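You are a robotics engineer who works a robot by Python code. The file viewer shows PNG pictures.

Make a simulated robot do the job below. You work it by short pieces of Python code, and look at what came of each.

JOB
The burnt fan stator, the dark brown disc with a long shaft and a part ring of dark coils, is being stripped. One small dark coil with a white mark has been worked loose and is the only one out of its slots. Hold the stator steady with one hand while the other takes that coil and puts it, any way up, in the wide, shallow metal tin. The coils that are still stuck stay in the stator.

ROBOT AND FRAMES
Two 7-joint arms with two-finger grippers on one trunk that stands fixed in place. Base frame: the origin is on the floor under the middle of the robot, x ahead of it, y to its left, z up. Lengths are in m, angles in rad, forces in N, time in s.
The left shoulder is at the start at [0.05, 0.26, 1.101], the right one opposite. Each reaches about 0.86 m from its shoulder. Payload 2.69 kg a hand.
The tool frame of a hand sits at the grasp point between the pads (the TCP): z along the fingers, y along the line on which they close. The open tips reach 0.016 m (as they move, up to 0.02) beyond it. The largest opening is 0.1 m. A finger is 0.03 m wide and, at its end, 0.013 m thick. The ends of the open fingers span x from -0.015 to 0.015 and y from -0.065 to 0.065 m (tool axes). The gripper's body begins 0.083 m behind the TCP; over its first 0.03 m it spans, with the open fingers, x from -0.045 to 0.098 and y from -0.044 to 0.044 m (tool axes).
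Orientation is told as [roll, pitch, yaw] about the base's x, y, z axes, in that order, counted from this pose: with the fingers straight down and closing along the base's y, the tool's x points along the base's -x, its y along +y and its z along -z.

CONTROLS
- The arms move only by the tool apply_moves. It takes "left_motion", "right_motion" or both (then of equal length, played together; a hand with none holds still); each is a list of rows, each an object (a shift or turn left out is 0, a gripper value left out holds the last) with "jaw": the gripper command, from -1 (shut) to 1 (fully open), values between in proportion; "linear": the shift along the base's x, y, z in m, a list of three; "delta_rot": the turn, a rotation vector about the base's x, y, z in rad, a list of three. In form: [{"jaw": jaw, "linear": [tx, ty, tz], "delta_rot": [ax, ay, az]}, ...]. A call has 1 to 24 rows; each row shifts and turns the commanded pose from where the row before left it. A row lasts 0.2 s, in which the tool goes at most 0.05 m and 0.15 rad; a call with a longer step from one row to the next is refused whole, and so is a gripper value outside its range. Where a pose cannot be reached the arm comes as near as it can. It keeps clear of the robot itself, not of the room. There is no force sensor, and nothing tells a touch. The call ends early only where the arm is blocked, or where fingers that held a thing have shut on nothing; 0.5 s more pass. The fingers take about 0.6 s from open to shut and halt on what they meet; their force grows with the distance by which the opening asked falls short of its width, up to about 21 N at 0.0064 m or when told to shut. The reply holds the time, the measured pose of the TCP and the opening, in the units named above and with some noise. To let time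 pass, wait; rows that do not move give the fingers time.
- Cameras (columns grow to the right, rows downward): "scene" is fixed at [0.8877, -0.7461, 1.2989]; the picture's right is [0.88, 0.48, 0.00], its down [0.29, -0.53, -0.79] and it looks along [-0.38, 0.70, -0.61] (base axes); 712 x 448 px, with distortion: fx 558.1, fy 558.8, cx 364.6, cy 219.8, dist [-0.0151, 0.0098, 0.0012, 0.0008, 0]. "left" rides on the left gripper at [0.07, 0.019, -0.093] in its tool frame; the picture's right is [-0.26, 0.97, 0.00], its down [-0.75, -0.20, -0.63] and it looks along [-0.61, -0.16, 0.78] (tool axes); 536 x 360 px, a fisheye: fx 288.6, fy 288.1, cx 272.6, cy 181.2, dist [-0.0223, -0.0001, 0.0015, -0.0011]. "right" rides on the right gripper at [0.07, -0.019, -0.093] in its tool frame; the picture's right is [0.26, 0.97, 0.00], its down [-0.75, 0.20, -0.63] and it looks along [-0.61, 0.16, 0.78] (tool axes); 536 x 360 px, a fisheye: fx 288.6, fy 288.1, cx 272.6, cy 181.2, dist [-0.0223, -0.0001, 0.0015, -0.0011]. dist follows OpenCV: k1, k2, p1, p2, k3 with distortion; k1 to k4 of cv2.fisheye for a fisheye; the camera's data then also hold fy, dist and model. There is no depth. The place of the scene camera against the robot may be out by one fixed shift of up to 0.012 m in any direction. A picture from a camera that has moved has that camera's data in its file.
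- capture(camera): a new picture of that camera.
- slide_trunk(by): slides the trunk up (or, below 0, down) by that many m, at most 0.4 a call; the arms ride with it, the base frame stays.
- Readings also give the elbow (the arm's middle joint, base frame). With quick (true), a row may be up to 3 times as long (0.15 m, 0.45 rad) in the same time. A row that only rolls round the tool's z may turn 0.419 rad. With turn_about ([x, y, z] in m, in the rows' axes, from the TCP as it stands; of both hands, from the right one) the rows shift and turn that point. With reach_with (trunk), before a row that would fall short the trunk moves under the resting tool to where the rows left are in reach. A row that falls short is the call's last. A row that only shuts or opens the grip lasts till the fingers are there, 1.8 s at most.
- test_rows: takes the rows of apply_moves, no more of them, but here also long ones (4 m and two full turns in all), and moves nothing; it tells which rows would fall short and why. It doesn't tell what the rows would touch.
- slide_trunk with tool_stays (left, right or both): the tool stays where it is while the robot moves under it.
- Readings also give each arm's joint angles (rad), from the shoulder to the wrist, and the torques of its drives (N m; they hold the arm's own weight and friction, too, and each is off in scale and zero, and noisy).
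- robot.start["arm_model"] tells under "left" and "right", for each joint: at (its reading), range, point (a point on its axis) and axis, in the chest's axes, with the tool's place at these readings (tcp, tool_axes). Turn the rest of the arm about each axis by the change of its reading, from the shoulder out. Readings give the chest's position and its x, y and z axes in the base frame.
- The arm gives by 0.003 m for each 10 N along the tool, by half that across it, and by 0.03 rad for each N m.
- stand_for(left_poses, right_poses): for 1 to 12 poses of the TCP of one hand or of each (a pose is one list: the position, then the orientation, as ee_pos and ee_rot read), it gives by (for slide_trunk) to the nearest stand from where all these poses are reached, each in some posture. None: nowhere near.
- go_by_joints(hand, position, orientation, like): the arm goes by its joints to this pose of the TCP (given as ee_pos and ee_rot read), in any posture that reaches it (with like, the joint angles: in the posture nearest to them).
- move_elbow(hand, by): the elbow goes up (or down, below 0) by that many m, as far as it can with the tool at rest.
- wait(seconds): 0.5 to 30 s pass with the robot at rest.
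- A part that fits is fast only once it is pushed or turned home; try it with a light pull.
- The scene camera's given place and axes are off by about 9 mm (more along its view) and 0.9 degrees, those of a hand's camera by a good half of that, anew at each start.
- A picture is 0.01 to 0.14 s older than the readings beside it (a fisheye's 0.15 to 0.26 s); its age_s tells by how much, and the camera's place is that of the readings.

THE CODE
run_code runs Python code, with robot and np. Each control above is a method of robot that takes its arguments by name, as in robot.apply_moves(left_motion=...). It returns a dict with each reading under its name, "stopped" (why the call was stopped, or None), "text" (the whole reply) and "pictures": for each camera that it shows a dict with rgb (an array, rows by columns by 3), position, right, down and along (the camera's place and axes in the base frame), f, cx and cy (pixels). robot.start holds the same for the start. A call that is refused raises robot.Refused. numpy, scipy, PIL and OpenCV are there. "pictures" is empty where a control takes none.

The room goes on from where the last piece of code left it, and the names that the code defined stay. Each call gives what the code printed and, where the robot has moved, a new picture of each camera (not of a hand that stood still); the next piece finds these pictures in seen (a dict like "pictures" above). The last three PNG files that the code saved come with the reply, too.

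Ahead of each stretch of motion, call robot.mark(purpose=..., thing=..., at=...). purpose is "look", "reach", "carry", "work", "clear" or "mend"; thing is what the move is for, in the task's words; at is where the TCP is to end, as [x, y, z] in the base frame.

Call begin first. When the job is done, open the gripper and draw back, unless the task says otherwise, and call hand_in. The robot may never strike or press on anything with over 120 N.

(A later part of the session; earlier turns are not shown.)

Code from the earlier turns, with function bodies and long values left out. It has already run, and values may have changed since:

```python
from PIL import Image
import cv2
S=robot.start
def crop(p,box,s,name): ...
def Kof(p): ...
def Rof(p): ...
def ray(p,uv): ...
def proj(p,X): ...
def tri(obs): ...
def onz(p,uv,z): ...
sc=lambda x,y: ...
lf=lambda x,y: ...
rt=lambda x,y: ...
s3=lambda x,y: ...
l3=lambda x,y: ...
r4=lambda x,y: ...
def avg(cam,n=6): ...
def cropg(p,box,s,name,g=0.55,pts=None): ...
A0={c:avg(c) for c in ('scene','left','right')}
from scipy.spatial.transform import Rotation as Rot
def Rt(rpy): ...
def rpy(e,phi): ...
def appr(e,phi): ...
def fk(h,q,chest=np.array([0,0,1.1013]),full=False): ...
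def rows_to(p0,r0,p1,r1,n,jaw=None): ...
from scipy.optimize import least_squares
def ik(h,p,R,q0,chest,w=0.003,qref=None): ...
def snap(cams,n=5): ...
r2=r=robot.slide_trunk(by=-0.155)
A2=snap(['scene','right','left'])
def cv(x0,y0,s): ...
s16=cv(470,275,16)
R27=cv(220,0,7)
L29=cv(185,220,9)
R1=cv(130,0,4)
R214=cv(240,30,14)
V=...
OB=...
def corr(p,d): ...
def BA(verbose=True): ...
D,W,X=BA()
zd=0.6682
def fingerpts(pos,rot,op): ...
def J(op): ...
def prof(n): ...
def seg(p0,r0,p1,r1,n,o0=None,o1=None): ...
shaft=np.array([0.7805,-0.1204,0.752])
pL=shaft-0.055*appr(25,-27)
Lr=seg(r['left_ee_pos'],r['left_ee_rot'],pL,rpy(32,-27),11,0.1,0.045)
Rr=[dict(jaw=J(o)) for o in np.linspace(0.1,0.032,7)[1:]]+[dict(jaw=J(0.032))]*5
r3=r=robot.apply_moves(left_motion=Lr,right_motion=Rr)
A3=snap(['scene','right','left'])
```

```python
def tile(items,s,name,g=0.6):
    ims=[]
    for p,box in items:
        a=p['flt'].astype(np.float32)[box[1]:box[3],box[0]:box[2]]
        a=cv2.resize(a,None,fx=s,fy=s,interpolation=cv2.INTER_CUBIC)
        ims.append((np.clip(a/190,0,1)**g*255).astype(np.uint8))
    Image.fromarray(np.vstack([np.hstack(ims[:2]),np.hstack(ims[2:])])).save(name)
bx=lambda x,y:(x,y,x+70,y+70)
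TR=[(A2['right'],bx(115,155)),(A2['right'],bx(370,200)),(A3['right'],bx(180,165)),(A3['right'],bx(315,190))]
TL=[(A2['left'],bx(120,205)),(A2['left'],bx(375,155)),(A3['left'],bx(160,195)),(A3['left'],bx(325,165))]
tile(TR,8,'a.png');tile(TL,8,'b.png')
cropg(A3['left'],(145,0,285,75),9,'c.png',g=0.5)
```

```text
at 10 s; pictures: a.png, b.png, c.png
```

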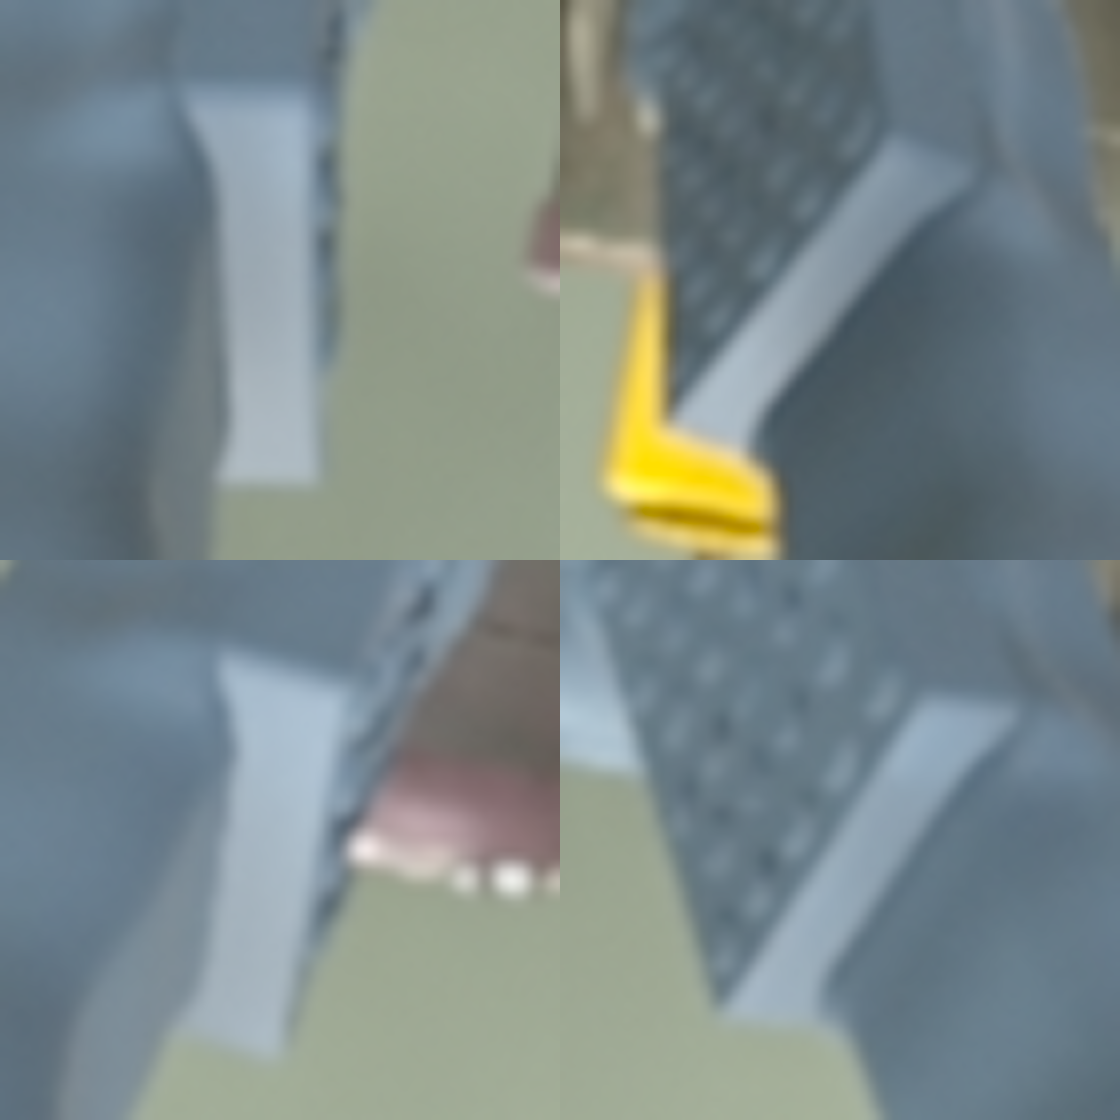

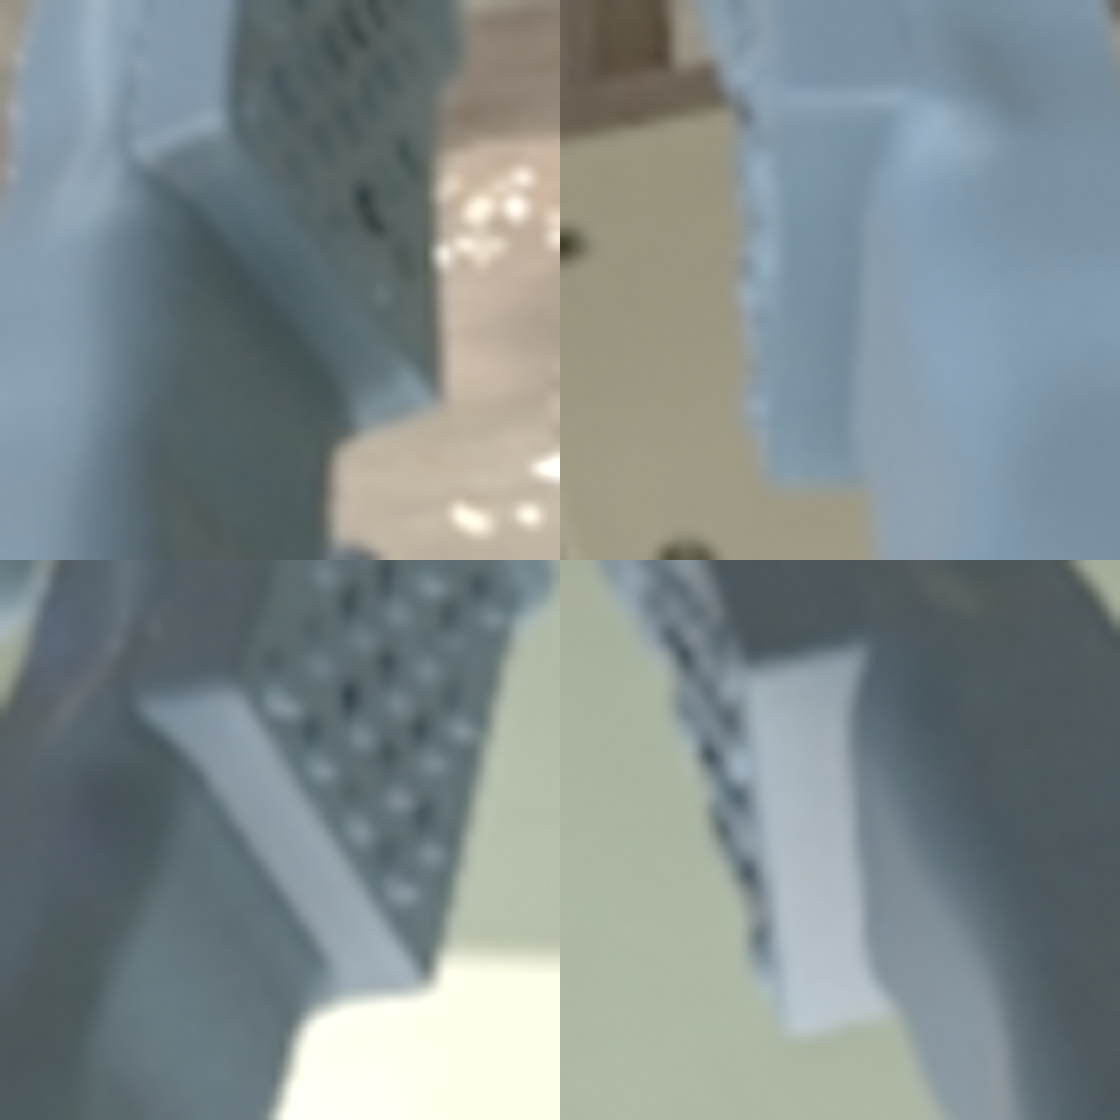

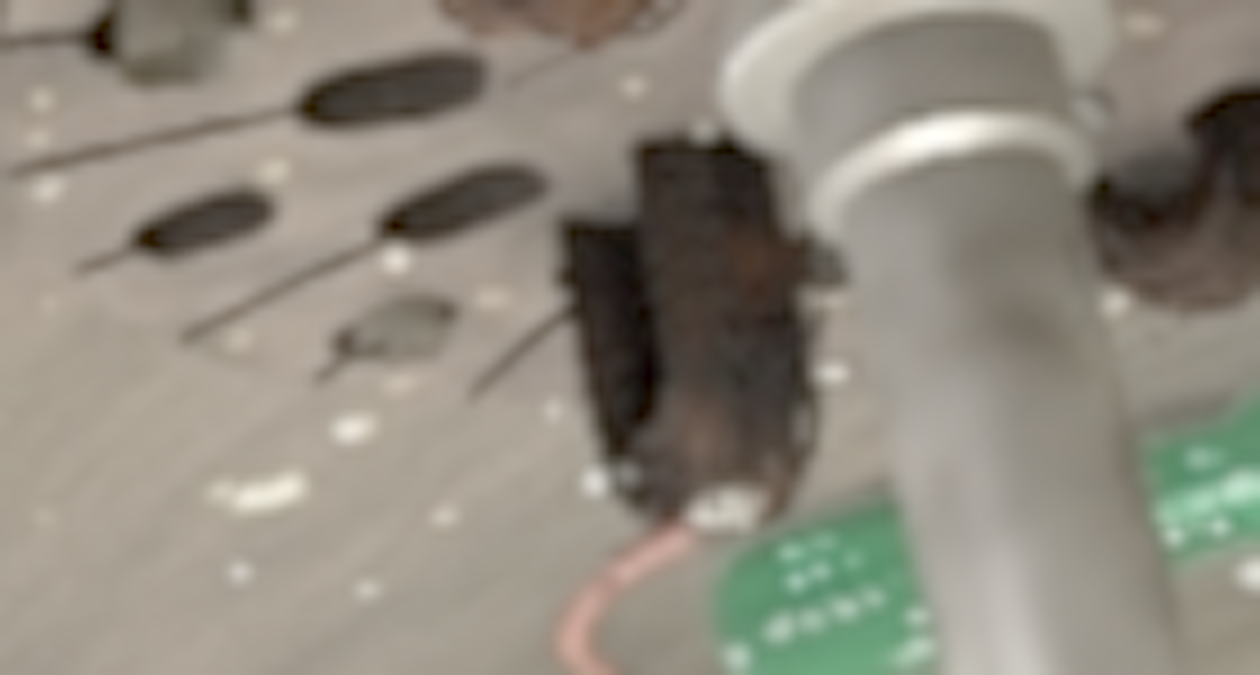

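```python
L39=cv(145,0,9);L3=cv(130,0,4.5)
V['l3']=('left',A3['left'])
for n,uv in dict(h1=L39(393,91),h2=L39(464,204),o1=L39(204,222),mark=L39(725,510),top=L3(688,720),top2=L3(1080,463),crumb=L39(352,428)).items(): OB[n]['l3']=uv
NOM={}
for h,sg_ in (('left',1),('right',-1)):
    ps=[Rt(rr[h+'_ee_rot']).T@(A[h]['position']-np.array(rr[h+'_ee_pos'])) for rr,A in ((S,A0),(r2,A2),(r3,A3))];print(h,np.array(ps)*1000)
    c15,s15=np.cos(np.radians(15)),np.sin(np.radians(15))
    right=np.array([-sg_*s15,c15,0]);along=np.array([-0.6296*c15,-sg_*0.6296*s15,0.7769]);down=np.cross(along,right)
    NOM[h]=dict(A0[h],position=np.array([0.07,sg_*0.0188,-0.0932]),right=right,down=down,along=along)
def tl(T,i,x,y):
    b=T[i][1];return (b[0]+(x-560*(i%2))/8-.5,b[1]+(y-560*(i//2))/8-.5)
# (hand, config, sx, sy, uv)
FO=[('right',0,1,-1,tl(TR,0,310,92)),('right',0,-1,-1,tl(TR,0,321,486)),('right',0,1,1,tl(TR,1,890,140)),('right',0,-1,1,tl(TR,1,667,425)),
('right',1,1,-1,tl(TR,2,350,685)),('right',1,-1,-1,tl(TR,2,281,1060)),('right',1,1,1,tl(TR,3,920,695)),('right',1,-1,1,tl(TR,3,719,1017)),
('left',0,1,-1,tl(TL,0,225,128)),('left',0,-1,-1,tl(TL,0,442,405)),('left',0,1,1,tl(TL,1,778,102)),('left',0,-1,1,tl(TL,1,768,485)),
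('left',2,1,-1,tl(TL,2,240,683)),('left',2,-1,-1,tl(TL,2,433,990)),('left',2,1,1,tl(TL,3,748,670)),('left',2,-1,1,tl(TL,3,790,1038))]
def BA2(verbose=True):
    names=list(OB);cams=['scene','left','right'];vs=[v for v in V if v!='s']
    X0=np.array([tri([(corr(V[v][1],D[V[v][0]]),uv) for v,uv in OB[n].items()])[0] for n in names])
    sg=np.r_[[.006]*3,[.01]*3,[.004]*3,[.008]*3,[.004]*3,[.008]*3]
    nv=6*len(vs);n0=18+nv+7
    def views(x):
        D_={c:x[6*i:6*i+6] for i,c in enumerate(cams)}
        W_={v:corr(p,D_[c]+(x[18+6*vs.index(v):24+6*vs.index(v)] if v in vs else 0)) for v,(c,p) in V.items()};return D_,W_
    def f(x):
        D_,W_=views(x);X_=x[n0:].reshape(-1,3);g=x[n0-7:n0];res=[]
        for v in V:
            idx=[i for i,n in enumerate(names) if v in OB[n]]
            res.append(((proj(W_[v],X_[idx])-np.array([OB[names[i]][v] for i in idx]))/0.3).ravel())
        cn={h:corr(NOM[h],D_[h]) for h in NOM}
        for h,k,sx,sy,uv in FO: res.append((proj(cn[h],[sx*g[0],sy*g[1+2*k],g[2+2*k]])[0]-uv)/0.4)
        return np.r_[np.concatenate(res),x[:18]/sg,x[18:18+nv]/np.tile([.0005]*3+[.0015]*3,len(vs))]
    s=least_squares(f,np.r_[D['scene'],D['left'],D['right'],np.zeros(nv),[.013,.045,-.02,.018,-.015,.023,-.015],X0.ravel()],x_scale=0.001,loss='soft_l1',f_scale=2)
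    D_,W_=views(s.x);X_=dict(zip(names,s.x[n0:].reshape(-1,3)))
    C=np.sqrt(np.diag(np.linalg.inv(s.jac.T@s.jac)))
    print('rms',np.sqrt(np.mean(s.fun[:-18-nv]**2)),'max',np.abs(s.fun[:-18-nv]).max(),'g',s.x[n0-7:n0]*1000)
    print(s.x[18:18+nv].reshape(-1,6)*1000)
    for i,c in enumerate(cams): print(c,D_[c]*1000,'+-',(C[6*i:6*i+6]*1000).round(1))
    for i,n in enumerate(names): print(n,X_[n]*1000,(C[n0+3*i:n0+3+3*i]*1000).round(1))
    return D_,W_,X_
D,W,X=BA2()
```

```text
left [[ 71.131  18.813 -93.358]
 [ 70.466  17.67  -91.559]
 [ 70.38   17.976 -92.312]]
right [[ 69.412 -17.226 -95.013]
 [ 69.507 -18.358 -93.309]
 [ 69.526 -18.775 -93.248]]
rms 2.134634603489111 max 26.86794812698191 g [ 10.559  43.623 -23.758  22.027 -23.512  26.236 -22.985]
[[-0.06  -0.168  0.231 -0.267 -0.656  0.711]
 [-0.219 -0.246  0.112  0.407 -1.258 -0.825]
 [-0.18   0.564  0.191 -1.008  0.051 -0.154]
 [ 0.18  -0.495 -0.111  0.52   0.685 -0.024]
 [ 0.142  0.233 -0.226 -2.04   1.243 -0.416]
 [ 0.096  0.178 -0.044  3.114 -1.115 -1.81 ]]
scene [ -3.856  -0.797   7.014 -16.884   6.741   3.944] +- [1.8 2.2 3.1 2.4 2.2 2.5]
left [ 0.754  1.551  4.533 18.943 -9.294 -0.685] +- [0.2 1.3 0.7 2.3 2.  1.3]
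right [-3.555  0.586  6.418  1.374 -6.527  5.09 ] +- [0.2 1.3 0.7 2.2 1.7 1.3]
h1 [ 751.986 -144.28   667.557] [0.6 0.5 1.6]
h2 [ 766.951 -154.635  667.636] [0.7 0.5 1.6]
o1 [ 749.773 -163.278  667.598] [0.6 0.5 1.6]
h4 [ 801.403 -148.178  667.095] [0.8 0.7 1.7]
rv1 [ 757.707 -121.353  668.644] [0.8 0.8 1.7]
rv3 [ 799.947 -122.065  667.117] [0.8 0.7 1.7]
mark [ 779.397 -146.975  695.546] [0.7 0.5 1.5]
top [ 778.722 -121.633  768.272] [0.6 0.4 1.3]
top2 [ 996.393 -122.651  723.982] [1.4 0.7 1.6]
crumb [ 792.607 -200.875  651.954] [0.9 0.7 1.8]
sleeve [ 924.54  -252.672  651.981] [1.2 0.8 1.7]
paper [761.32   57.09  649.261] [0.8 0.9 1.8]
yel [830.157  -1.724 648.986] [1.  0.8 1.8]
pap2 [806.882 -18.113 649.299] [0.9 0.7 1.7]
spool [907.406 114.015 758.524] [1.2 1.2 1.5]
dot [714.427  62.16  649.443] [0.8 0.9 1.8]
stick [723.022  41.947 650.86 ] [0.8 0.8 1.8]
cap [ 839.17  -467.485  904.971] [1.1 1.1 1.2]
at 10 s; pictures: none, as the robot has not moved
```

```python
del OB['crumb']['l3']
D,W,X=BA2()
zd=np.mean([X[n][2] for n in ('h1','h2','o1','h4')]);print('zd',zd)
print('r2 feet',[onz(W['r2'],R214(*u),zd)*1000 for u in [(497,165),(665,265),(345,205)]])
print('s feet',[onz(W['s'],s16(*u),zd)*1000 for u in [(310,615),(408,632)]])
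print('l3 feet',[onz(W['l3'],L39(*u),zd)*1000 for u in [(560,220),(635,145),(765,160)]])
# shaft lean: centre of the collar seen in l3, r2, scene
print('collar',tri([(W['l3'],L39(950,190)),(W['r2'],R27(513,550))]))
sx_,sy_=X['top'][:2]
pts=[[sx_+0.0075*s_*np.cos(np.radians(63)),sy_+0.0075*s_*np.sin(np.radians(63)),z] for s_ in(-1,1) for z in np.linspace(0.68,0.768,8)]
cropg(W['l3'],(170,0,370,180),5,'a.png',g=0.6,pts=pts)
ring=lambda c,R_,z:[[c[0]+R_*np.cos(t),c[1]+R_*np.sin(t),z] for t in np.linspace(0,2*np.pi,24,endpoint=False)]
cropg(W['l3'],(20,70,150,170),7,'b.png',g=0.6,pts=ring((0.747,-0.353),0.053,0.697))
cropg(W['s'],(360,345,490,448),7,'c.png',g=0.6,pts=ring((0.747,-0.353),0.053,0.697))
```

```text
rms 0.7023575027343026 max 3.0442774152119987 g [ 10.603  43.766 -23.174  22.098 -22.928  26.322 -22.393]
[[-0.154 -0.182  0.185  0.047 -1.154  0.934]
 [-0.216 -0.271  0.124  0.526 -1.135 -0.542]
 [-0.185  0.647  0.158 -1.319 -0.016 -0.226]
 [ 0.165 -0.363  0.008  0.5    0.671  0.001]
 [ 0.094  0.28  -0.228 -1.726  1.073 -0.259]
 [ 0.093 -0.    -0.095  2.193 -0.475 -1.97 ]]
scene [ -4.394  -0.739   6.13  -16.885   7.238   3.532] +- [1.8 2.2 3.  2.3 2.2 2.5]
left [ 0.574  1.036  4.656 17.851 -7.55  -0.271] +- [0.2 1.3 0.7 2.3 2.  1.3]
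right [-3.589  0.126  6.584  0.803 -6.304  5.235] +- [0.2 1.3 0.7 2.2 1.7 1.3]
h1 [ 752.206 -144.07   667.353] [0.6 0.5 1.6]
h2 [ 767.183 -154.415  667.432] [0.7 0.5 1.6]
o1 [ 750.014 -163.055  667.374] [0.6 0.5 1.6]
h4 [ 801.599 -147.981  666.859] [0.8 0.7 1.6]
rv1 [ 757.859 -121.232  668.472] [0.7 0.8 1.7]
rv3 [ 800.143 -121.861  666.894] [0.8 0.7 1.6]
mark [ 779.61  -146.756  695.331] [0.6 0.5 1.5]
top [ 778.903 -121.436  767.986] [0.6 0.4 1.3]
top2 [ 996.879 -122.258  723.777] [1.4 0.7 1.6]
crumb [ 792.151 -200.316  649.89 ] [0.8 0.6 1.7]
sleeve [ 924.956 -252.425  651.552] [1.2 0.8 1.7]
paper [761.529  57.492 649.047] [0.8 0.9 1.7]
yel [830.434  -1.328 648.751] [0.9 0.8 1.7]
pap2 [807.133 -17.74  649.051] [0.9 0.7 1.7]
spool [907.707 114.46  758.475] [1.2 1.2 1.5]
dot [714.61   62.553 649.206] [0.8 0.9 1.7]
stick [723.202  42.32  650.626] [0.8 0.8 1.7]
cap [ 839.198 -467.526  904.471] [1.1 1.1 1.2]
zd 0.6672544255663304
r2 feet [array([ 776.1, -152.7,  667.3]), array([ 773.4, -141.3,  667.3]), array([ 786.3, -153. ,  667.3])]
s feet [array([ 776.4, -153. ,  667.3]), array([ 785.2, -150.7,  667.3])]
l3 feet [array([ 776.4, -153.9,  667.3]), array([ 773.8, -143.1,  667.3]), array([ 784.7, -140.4,  667.3])]
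collar (array([ 0.779, -0.121,  0.682]), [0.0001, 0.0001])
at 10 s; pictures: a.png, b.png, c.png
```

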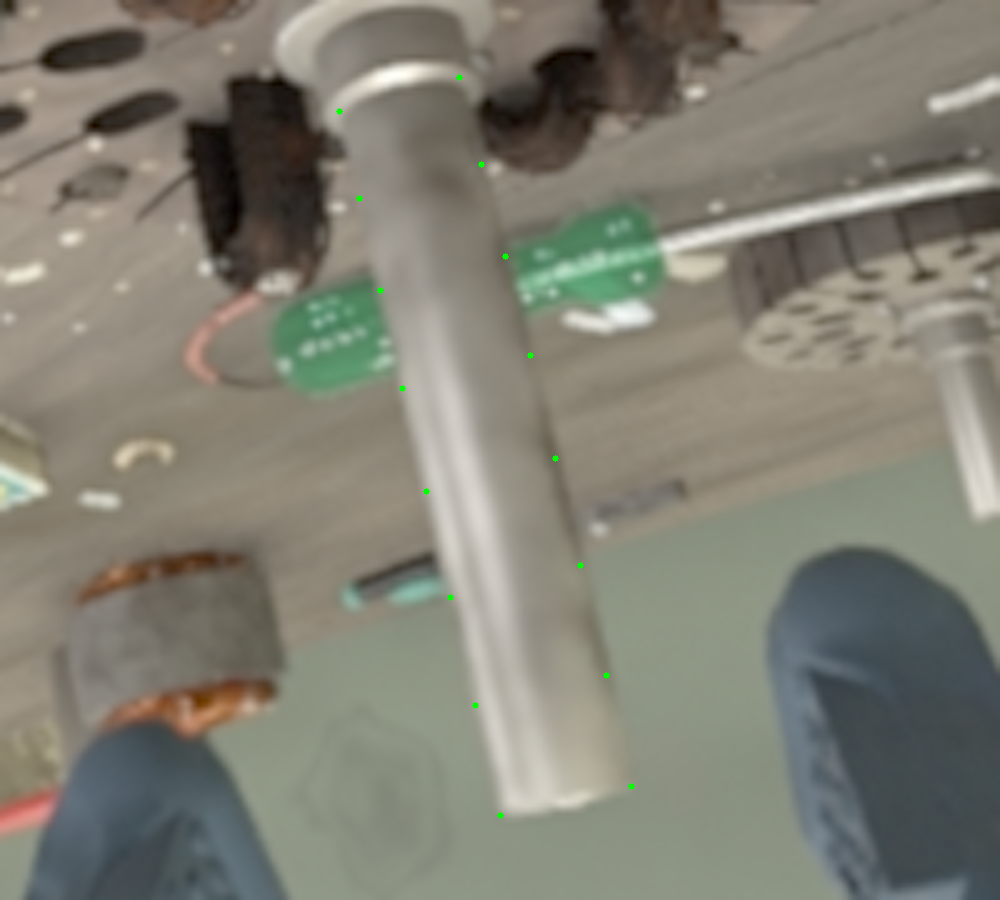

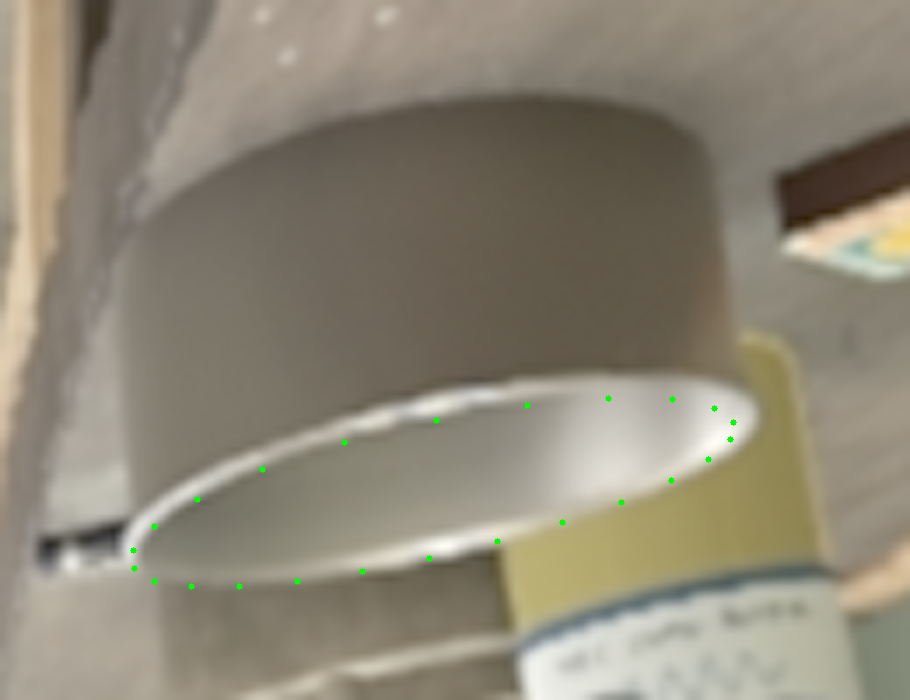

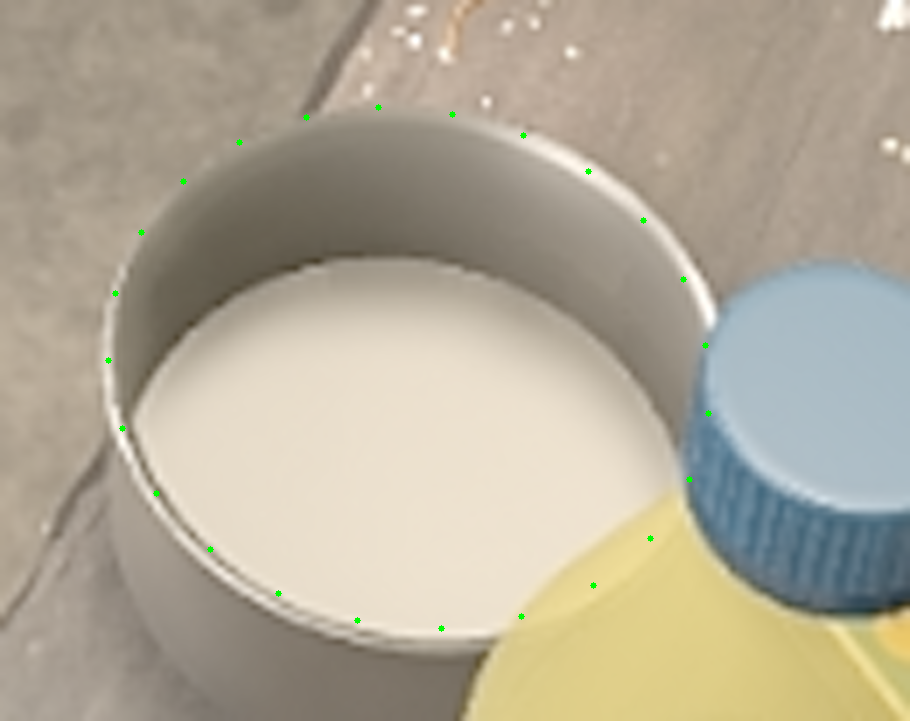

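```python
def symtri(h,uv_neg,uv_pos):
    c=corr(NOM[h],D[h]);o1,d1=ray(c,uv_neg);o2,d2=ray(c,uv_pos);m=np.array([1,-1,1]);o1=o1*m;d1=d1*m
    A=np.zeros((3,3));b=np.zeros(3)
    for o,d in((o1,d1),(o2,d2)): M=np.eye(3)-np.outer(d,d);A+=M;b+=M@o
    return np.linalg.solve(A,b)*1000
R3=cv(170,0,4.5)
print('R ball',symtri('right',R3(277,577),R3(790,697)),'pad front',symtri('right',R3(322,608),R3(750,708)))
print('L ball',symtri('left',L3(310,722),L3(952,572)),'pad front',symtri('left',L3(352,722),L3(905,603)))
cropg(A0['left'],(30,170,170,320),7,'a.png',g=0.7)
cropg(A3['left'],(20,120,220,360),4.5,'b.png',g=0.6,pts=fingerpts(r3['right_ee_pos'],r3['right_ee_rot'],0.032))
cropg(A0['right'],(110,130,310,320),5,'c.png',g=0.7)
```

```text
R ball [10.42  23.612  8.739] pad front [ 9.801 19.315  6.166]
L ball [10.153 30.52  10.177] pad front [ 9.707 25.705  8.125]
at 10 s; pictures: a.png, b.png, c.png
```

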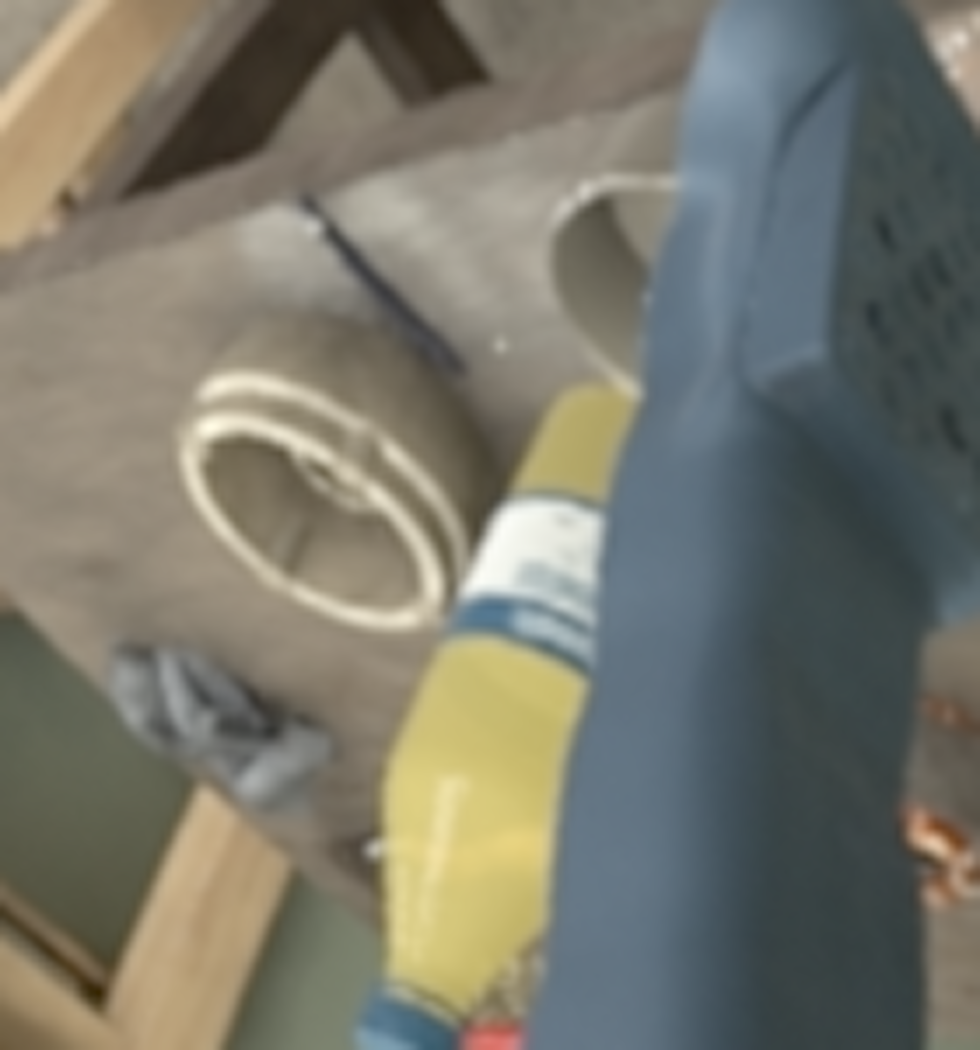

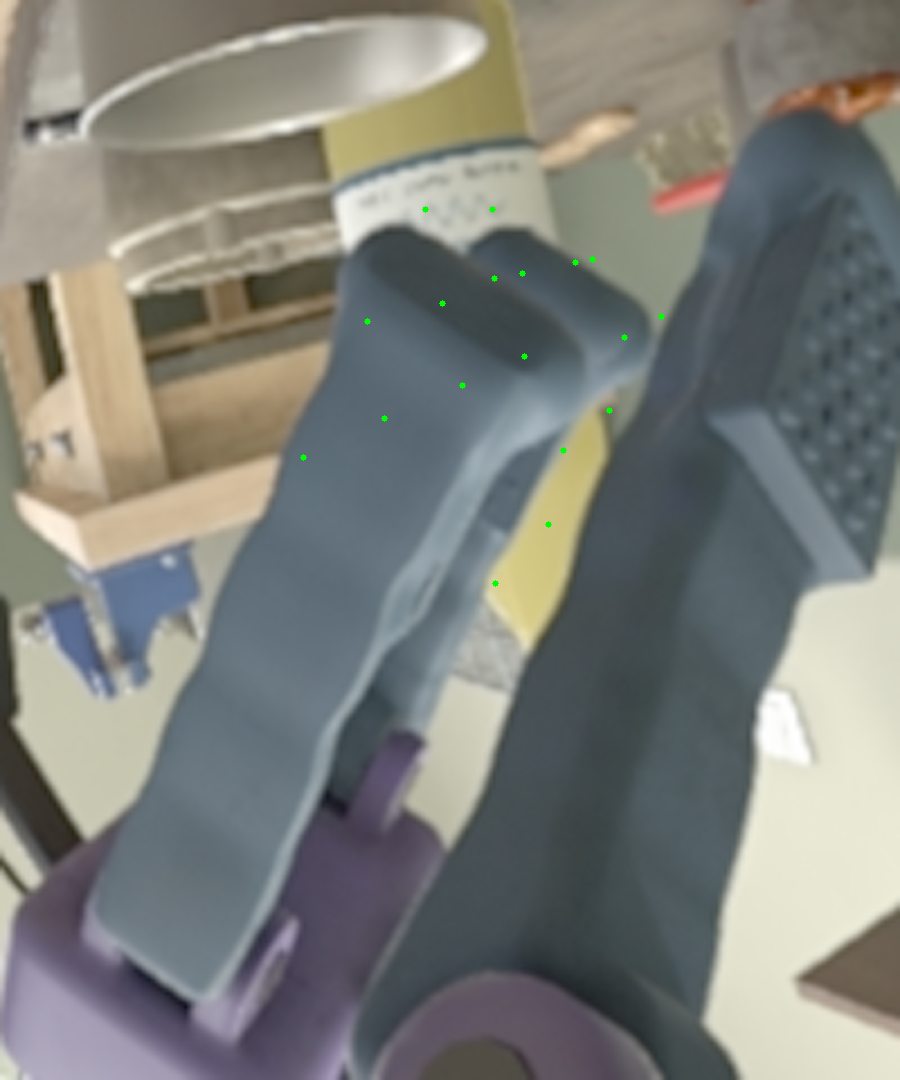

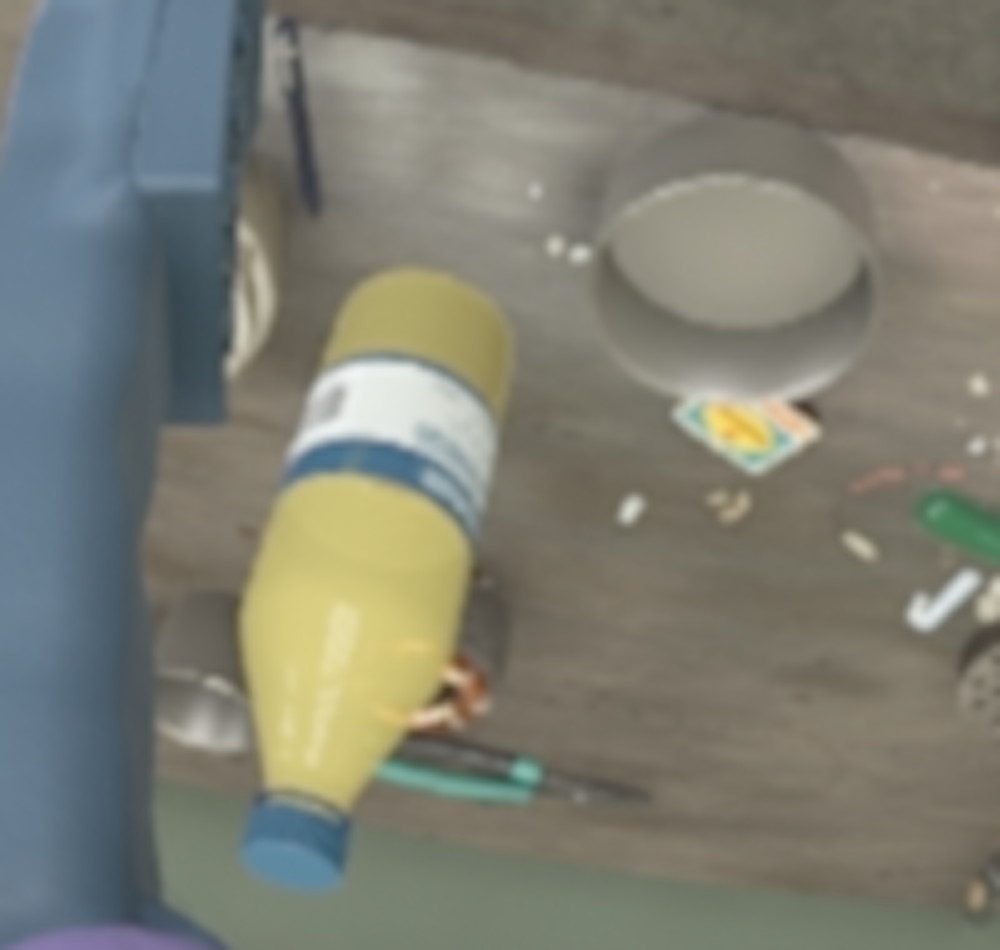

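```python
shaft=np.array([0.7789,-0.1214,0.750])
gL=shaft-0.001*appr(20,-27)
C=np.array([0.7798,-0.1469,0]);E,PH=44,52
al=np.array([np.cos(np.radians(PH)),np.sin(np.radians(PH)),0]);lat=np.array([-al[1],al[0],0])
gR=C-0.011*al+[0,0,0.6905]
preR=gR-0.03*appr(E,PH)
Lr=seg(r['left_ee_pos'],r['left_ee_rot'],gL,rpy(20,-27),7,0.045,0.034)
Rr=seg(r['right_ee_pos'],r['right_ee_rot'],preR,rpy(E,PH),7,0.028,0.028)
t=robot.test_rows(left_motion=Lr+[dict(jaw=J(0.034))]*3,right_motion=Rr+seg(preR,rpy(E,PH),gR+0.003*al,rpy(E,PH),3))['text'];print(t)
if t.startswith('every row'):
    robot.mark(purpose='reach',thing="fan stator's shaft",at=gL.tolist())
    r4=r=robot.apply_moves(left_motion=Lr,right_motion=Rr);print(gL*1000,preR*1000,r['text'])
    A4=snap(['scene','right','left'])
    cropg(A4['left'],(130,0,400,230),4.5,'a.png',g=0.6)
    cropg(A4['right'],(170,0,400,230),4.5,'b.png',g=0.6)
    cropg(A4['scene'],(420,200,550,350),7,'c.png',g=0.7)
```

```text
every row is in reach
[ 778.063 -120.973  750.342] [ 759.742 -172.574  711.34 ] time: 11.6
left_ee_pos: [0.7783, -0.1209, 0.75]
left_ee_rot: [-0.019, -1.221, -0.46]
left_opening: 0.0333
left_joint angles: [1.309, -0.239, -1.41, 0.483, 0.476, -0.326, 0.843]
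left_joint torques: [20.87, -2.94, 1.91, 4.14, -0.14, 0.77, 0.12]
left_elbow: [0.3563, 0.1625, 0.8638]
right_ee_pos: [0.7582, -0.172, 0.7111]
right_ee_rot: [0.005, -0.801, 0.908]
right_opening: 0.0281
right_joint angles: [1.18, 0.281, -0.75, 0.686, 1.351, -1.08, -0.824]
right_joint torques: [20.81, 1.21, 3.8, 5.31, 0.39, 0.66, 0.13]
right_elbow: [0.3548, -0.3372, 0.8369]
left joints allow a turn about the tool's z of: [4.887, -2.793]
right joints allow a turn about the tool's z of: [3.84, -2.094]
trunk travel left (down, up): [-0.003, 0.319]
chest position: [-0.0004, -0.0004, 0.9442]
chest axes: [[1.0, 0.0, 0.0], [0.0, 1.0, 0.0], [0.0, 0.0, 1.0]]
at 12 s; pictures: scene, right, left, a.png, b.png, c.png
```

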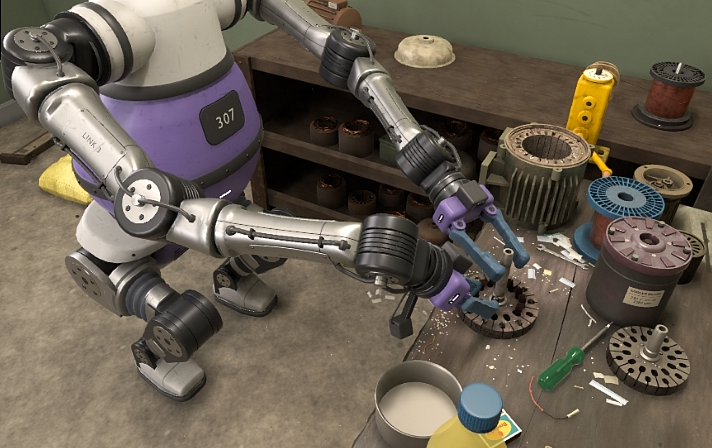

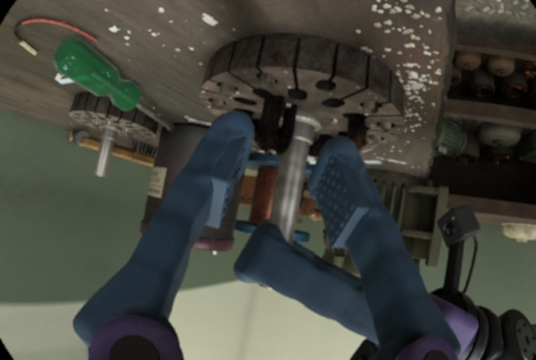

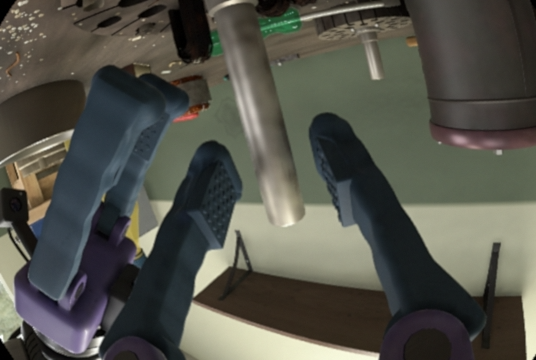

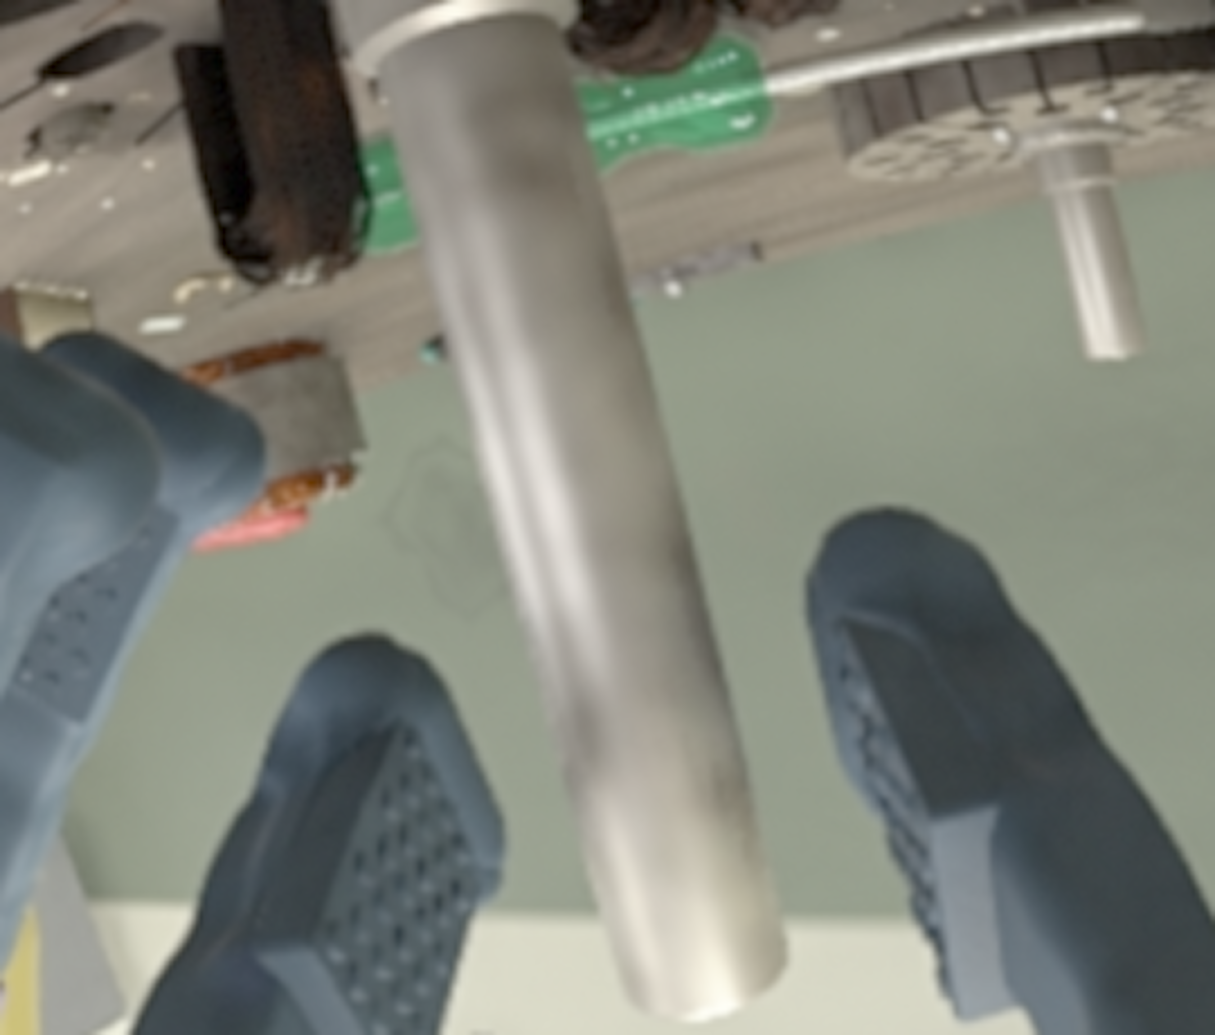

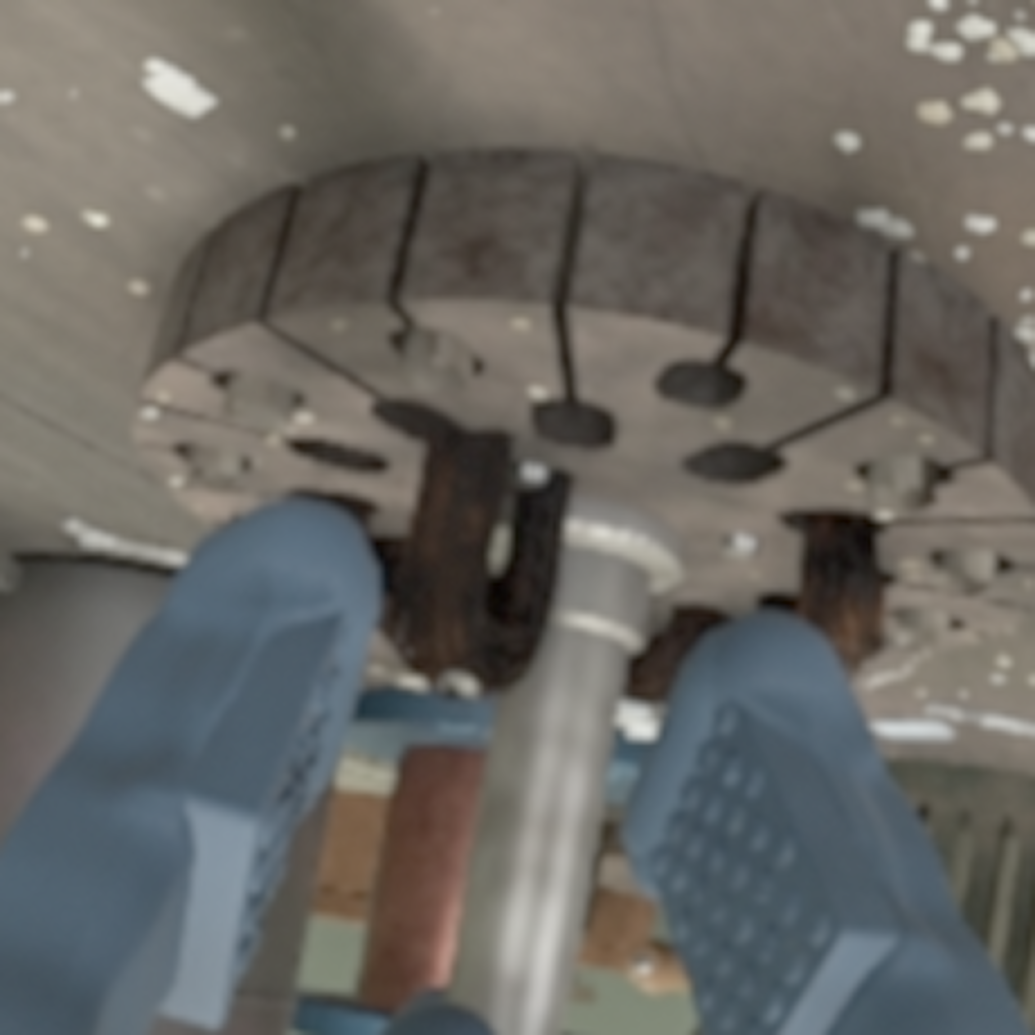

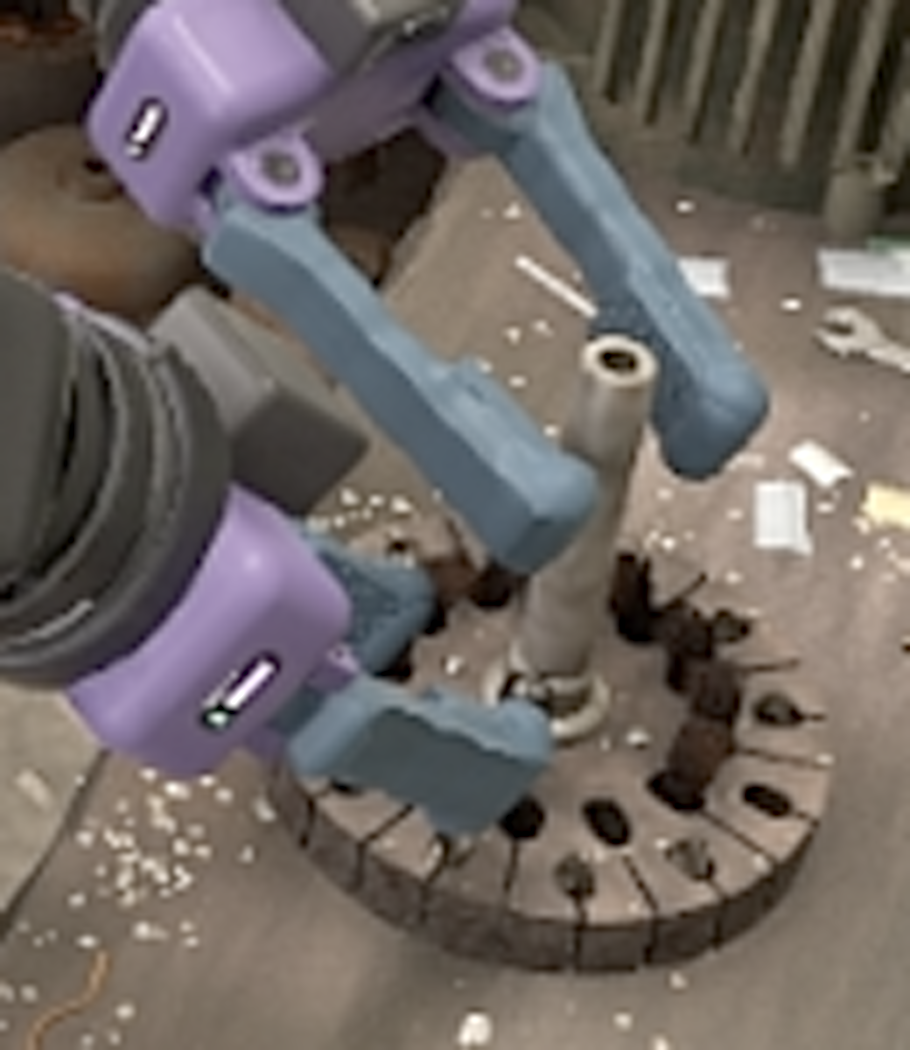

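```python
V['l4']=('left',A4['left']);V['r4']=('right',A4['right'])
for n,uv in dict(h2=L3(100,50),mark=L3(305,273),top2=L3(1114,353)).items(): OB[n]['l4']=uv
for n,uv in dict(h1=R3(735,462),h2=R3(572,424),o1=R3(700,384),h4=R3(338,455),rv1=R3(741,544),mark=R3(452,684),crumb=R3(178,87),top2=(101,174)).items(): OB[n]['r4']=uv
D,W,X=BA2()
# shaft in left tool frame
cl=corr(NOM['left'],D['left'])
Tl=Rt(r['left_ee_rot']);print('shaft in tool',Tl.T@(np.r_[X['top'][:2],0.75]-r['left_ee_pos'])*1000)
for a_,b_ in [((528,650),(712,600)),((590,880),(768,830))]:
    o,d1=ray(cl,L3(*a_));o,d2=ray(cl,L3(*b_));d=(d1+d2);d/=np.linalg.norm(d)
    n=Tl.T@np.array([np.cos(np.radians(-27)),np.sin(np.radians(-27)),0]);t=(0.001-o@n)/(d@n);print((o+t*d)*1000,'radius',t*np.linalg.norm(d1-d2)/2*1000)
```

```text
rms 0.7557940707939014 max 3.379009600987691 g [ 10.623  43.794 -22.382  22.119 -22.115  26.322 -21.644]
[[-0.195 -0.093  0.112 -0.378 -1.659  0.815]
 [-0.17  -0.229  0.18   0.53  -0.787 -0.38 ]
 [-0.126  0.533  0.241 -1.075  0.42   0.225]
 [ 0.065 -0.277 -0.064  0.71   0.956 -0.074]
 [ 0.095  0.425 -0.241 -2.083  0.886 -0.155]
 [ 0.482 -0.051 -0.422  3.28  -0.137 -1.375]
 [-0.095  0.676  0.468 -0.438  0.587 -0.542]
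 [ 0.3   -1.238 -0.1    0.231 -0.756 -1.47 ]]
scene [ -3.579  -0.269   5.823 -16.807   6.89    2.722] +- [1.8 2.1 2.7 2.3 2.1 2.2]
left [ 0.334  0.523  5.196 17.472 -5.317 -0.538] +- [0.2 1.1 0.6 2.  1.8 1.2]
right [-3.584 -0.534  7.145 -0.664 -6.48   4.248] +- [0.2 1.2 0.6 1.9 1.5 1.3]
h1 [ 752.726 -143.635  666.811] [0.5 0.4 1.3]
h2 [ 767.891 -153.935  666.842] [0.5 0.4 1.3]
o1 [ 750.589 -162.595  666.923] [0.5 0.4 1.3]
h4 [ 802.313 -147.888  666.814] [0.7 0.6 1.4]
rv1 [ 758.406 -120.716  667.841] [0.6 0.7 1.4]
rv3 [ 800.792 -121.435  666.479] [0.7 0.7 1.4]
mark [ 780.525 -146.418  694.941] [0.5 0.4 1.2]
top [ 779.416 -120.971  767.495] [0.5 0.4 1.1]
top2 [ 997.699 -121.259  722.974] [1.2 0.6 1.2]
crumb [ 792.68  -199.659  649.025] [0.6 0.5 1.4]
sleeve [ 925.847 -251.954  651.158] [1.  0.7 1.4]
paper [762.045  58.045 648.589] [0.7 0.8 1.5]
yel [831.027  -0.72  648.325] [0.8 0.7 1.5]
pap2 [807.717 -17.164 648.608] [0.7 0.6 1.4]
spool [908.2   115.192 758.116] [1.  1.1 1.3]
dot [715.109  63.062 648.688] [0.7 0.8 1.5]
stick [723.704  42.818 650.133] [0.7 0.7 1.5]
cap [ 840.044 -467.226  903.918] [1. 1. 1.]
shaft in tool [-0.353  0.45   0.961]
[14.665  1.606  6.403] radius 8.058585817308895
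[-5.285  1.561 -0.874] radius 8.191358376138648
at 12 s; pictures: none, as the robot has not moved
```

```python
up=Tl.T@np.array([0,0,1.])
pts=[np.array([0,s_*0.007,0.001])+up*h for s_ in(-1,1) for h in np.linspace(-0.03,0.018,7)]
cropg(dict(cl,flt=A4['left']['flt']),(220,90,340,240),7,'a.png',g=0.8,pts=pts)
print(Tl.T@(A4['left']['position']-r['left_ee_pos'])*1000)
```

```text
[ 70.642  18.766 -93.059]
at 12 s; pictures: a.png
```

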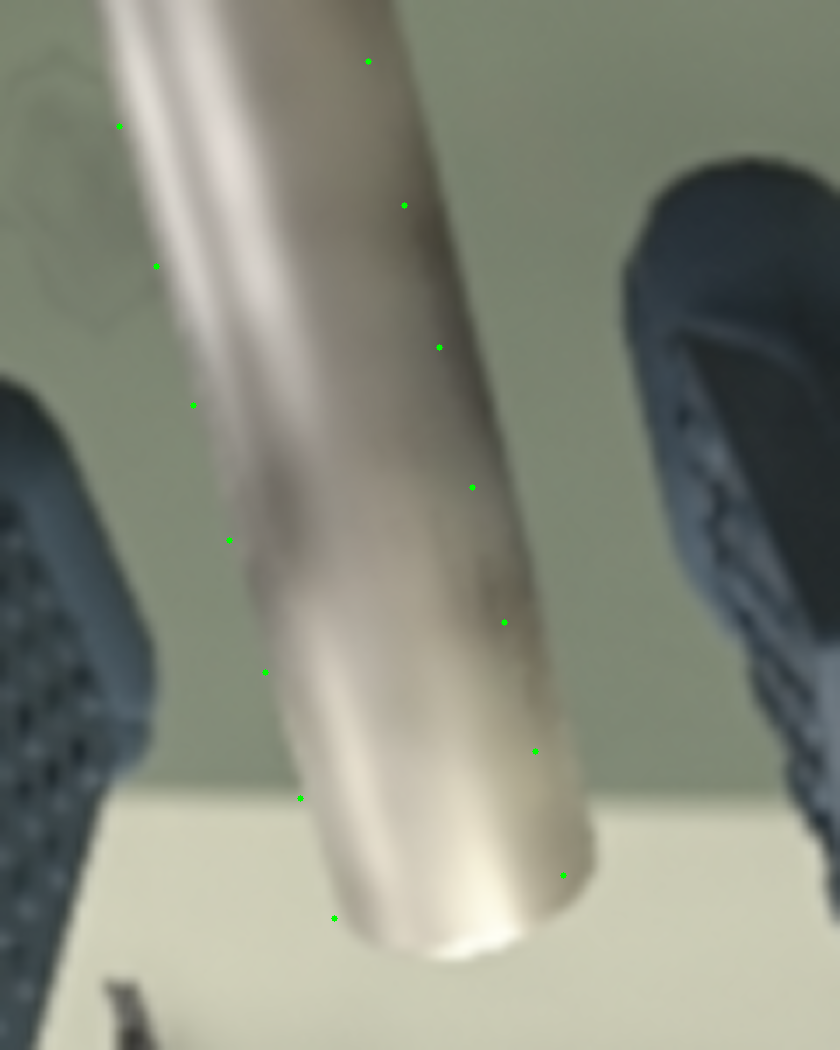

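```python
sv=Tl[:,1]*0.0013;sv[2]=0
rows=[dict(jaw=J(0.026),linear=sv.tolist())]+[dict(jaw=J(o)) for o in (0.020,0.016,0.0125,0.009,0.0055)]
robot.mark(purpose='work',thing='fan stator, held steady by its shaft',at=(np.array(r['left_ee_pos'])+sv).tolist())
r5=r=robot.apply_moves(left_motion=rows);print(r['text'])
A5=snap(['scene','right','left'])
cropg(A5['left'],(60,0,360,230),4,'a.png',g=0.6)
cropg(A5['right'],(170,0,400,230),4.5,'b.png',g=0.6)
cropg(A5['scene'],(420,200,550,350),7,'c.png',g=0.7)
```

```text
time: 13.5
left_ee_pos: [0.7784, -0.1195, 0.7501]
left_ee_rot: [-0.018, -1.223, -0.459]
left_opening: 0.013
left_joint angles: [1.309, -0.236, -1.408, 0.485, 0.473, -0.326, 0.843]
left_joint torques: [20.61, -3.72, 1.52, 3.53, 0.04, 0.78, 0.1]
left_elbow: [0.3563, 0.1651, 0.8674]
right_ee_pos: [0.7582, -0.172, 0.7111]
right_ee_rot: [0.005, -0.799, 0.907]
right_opening: 0.0281
right_joint angles: [1.18, 0.281, -0.75, 0.686, 1.351, -1.08, -0.822]
right_joint torques: [21.25, 0.17, 4.31, 5.46, 0.42, 0.66, 0.08]
right_elbow: [0.3548, -0.3372, 0.8369]
left joints allow a turn about the tool's z of: [4.887, -2.793]
trunk travel left (down, up): [-0.003, 0.319]
chest position: [-0.0004, -0.0004, 0.9442]
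chest axes: [[1.0, 0.0, 0.0], [0.0, 1.0, 0.0], [0.0, 0.0, 1.0]]
at 14 s; pictures: scene, left, a.png, b.png, c.png
```

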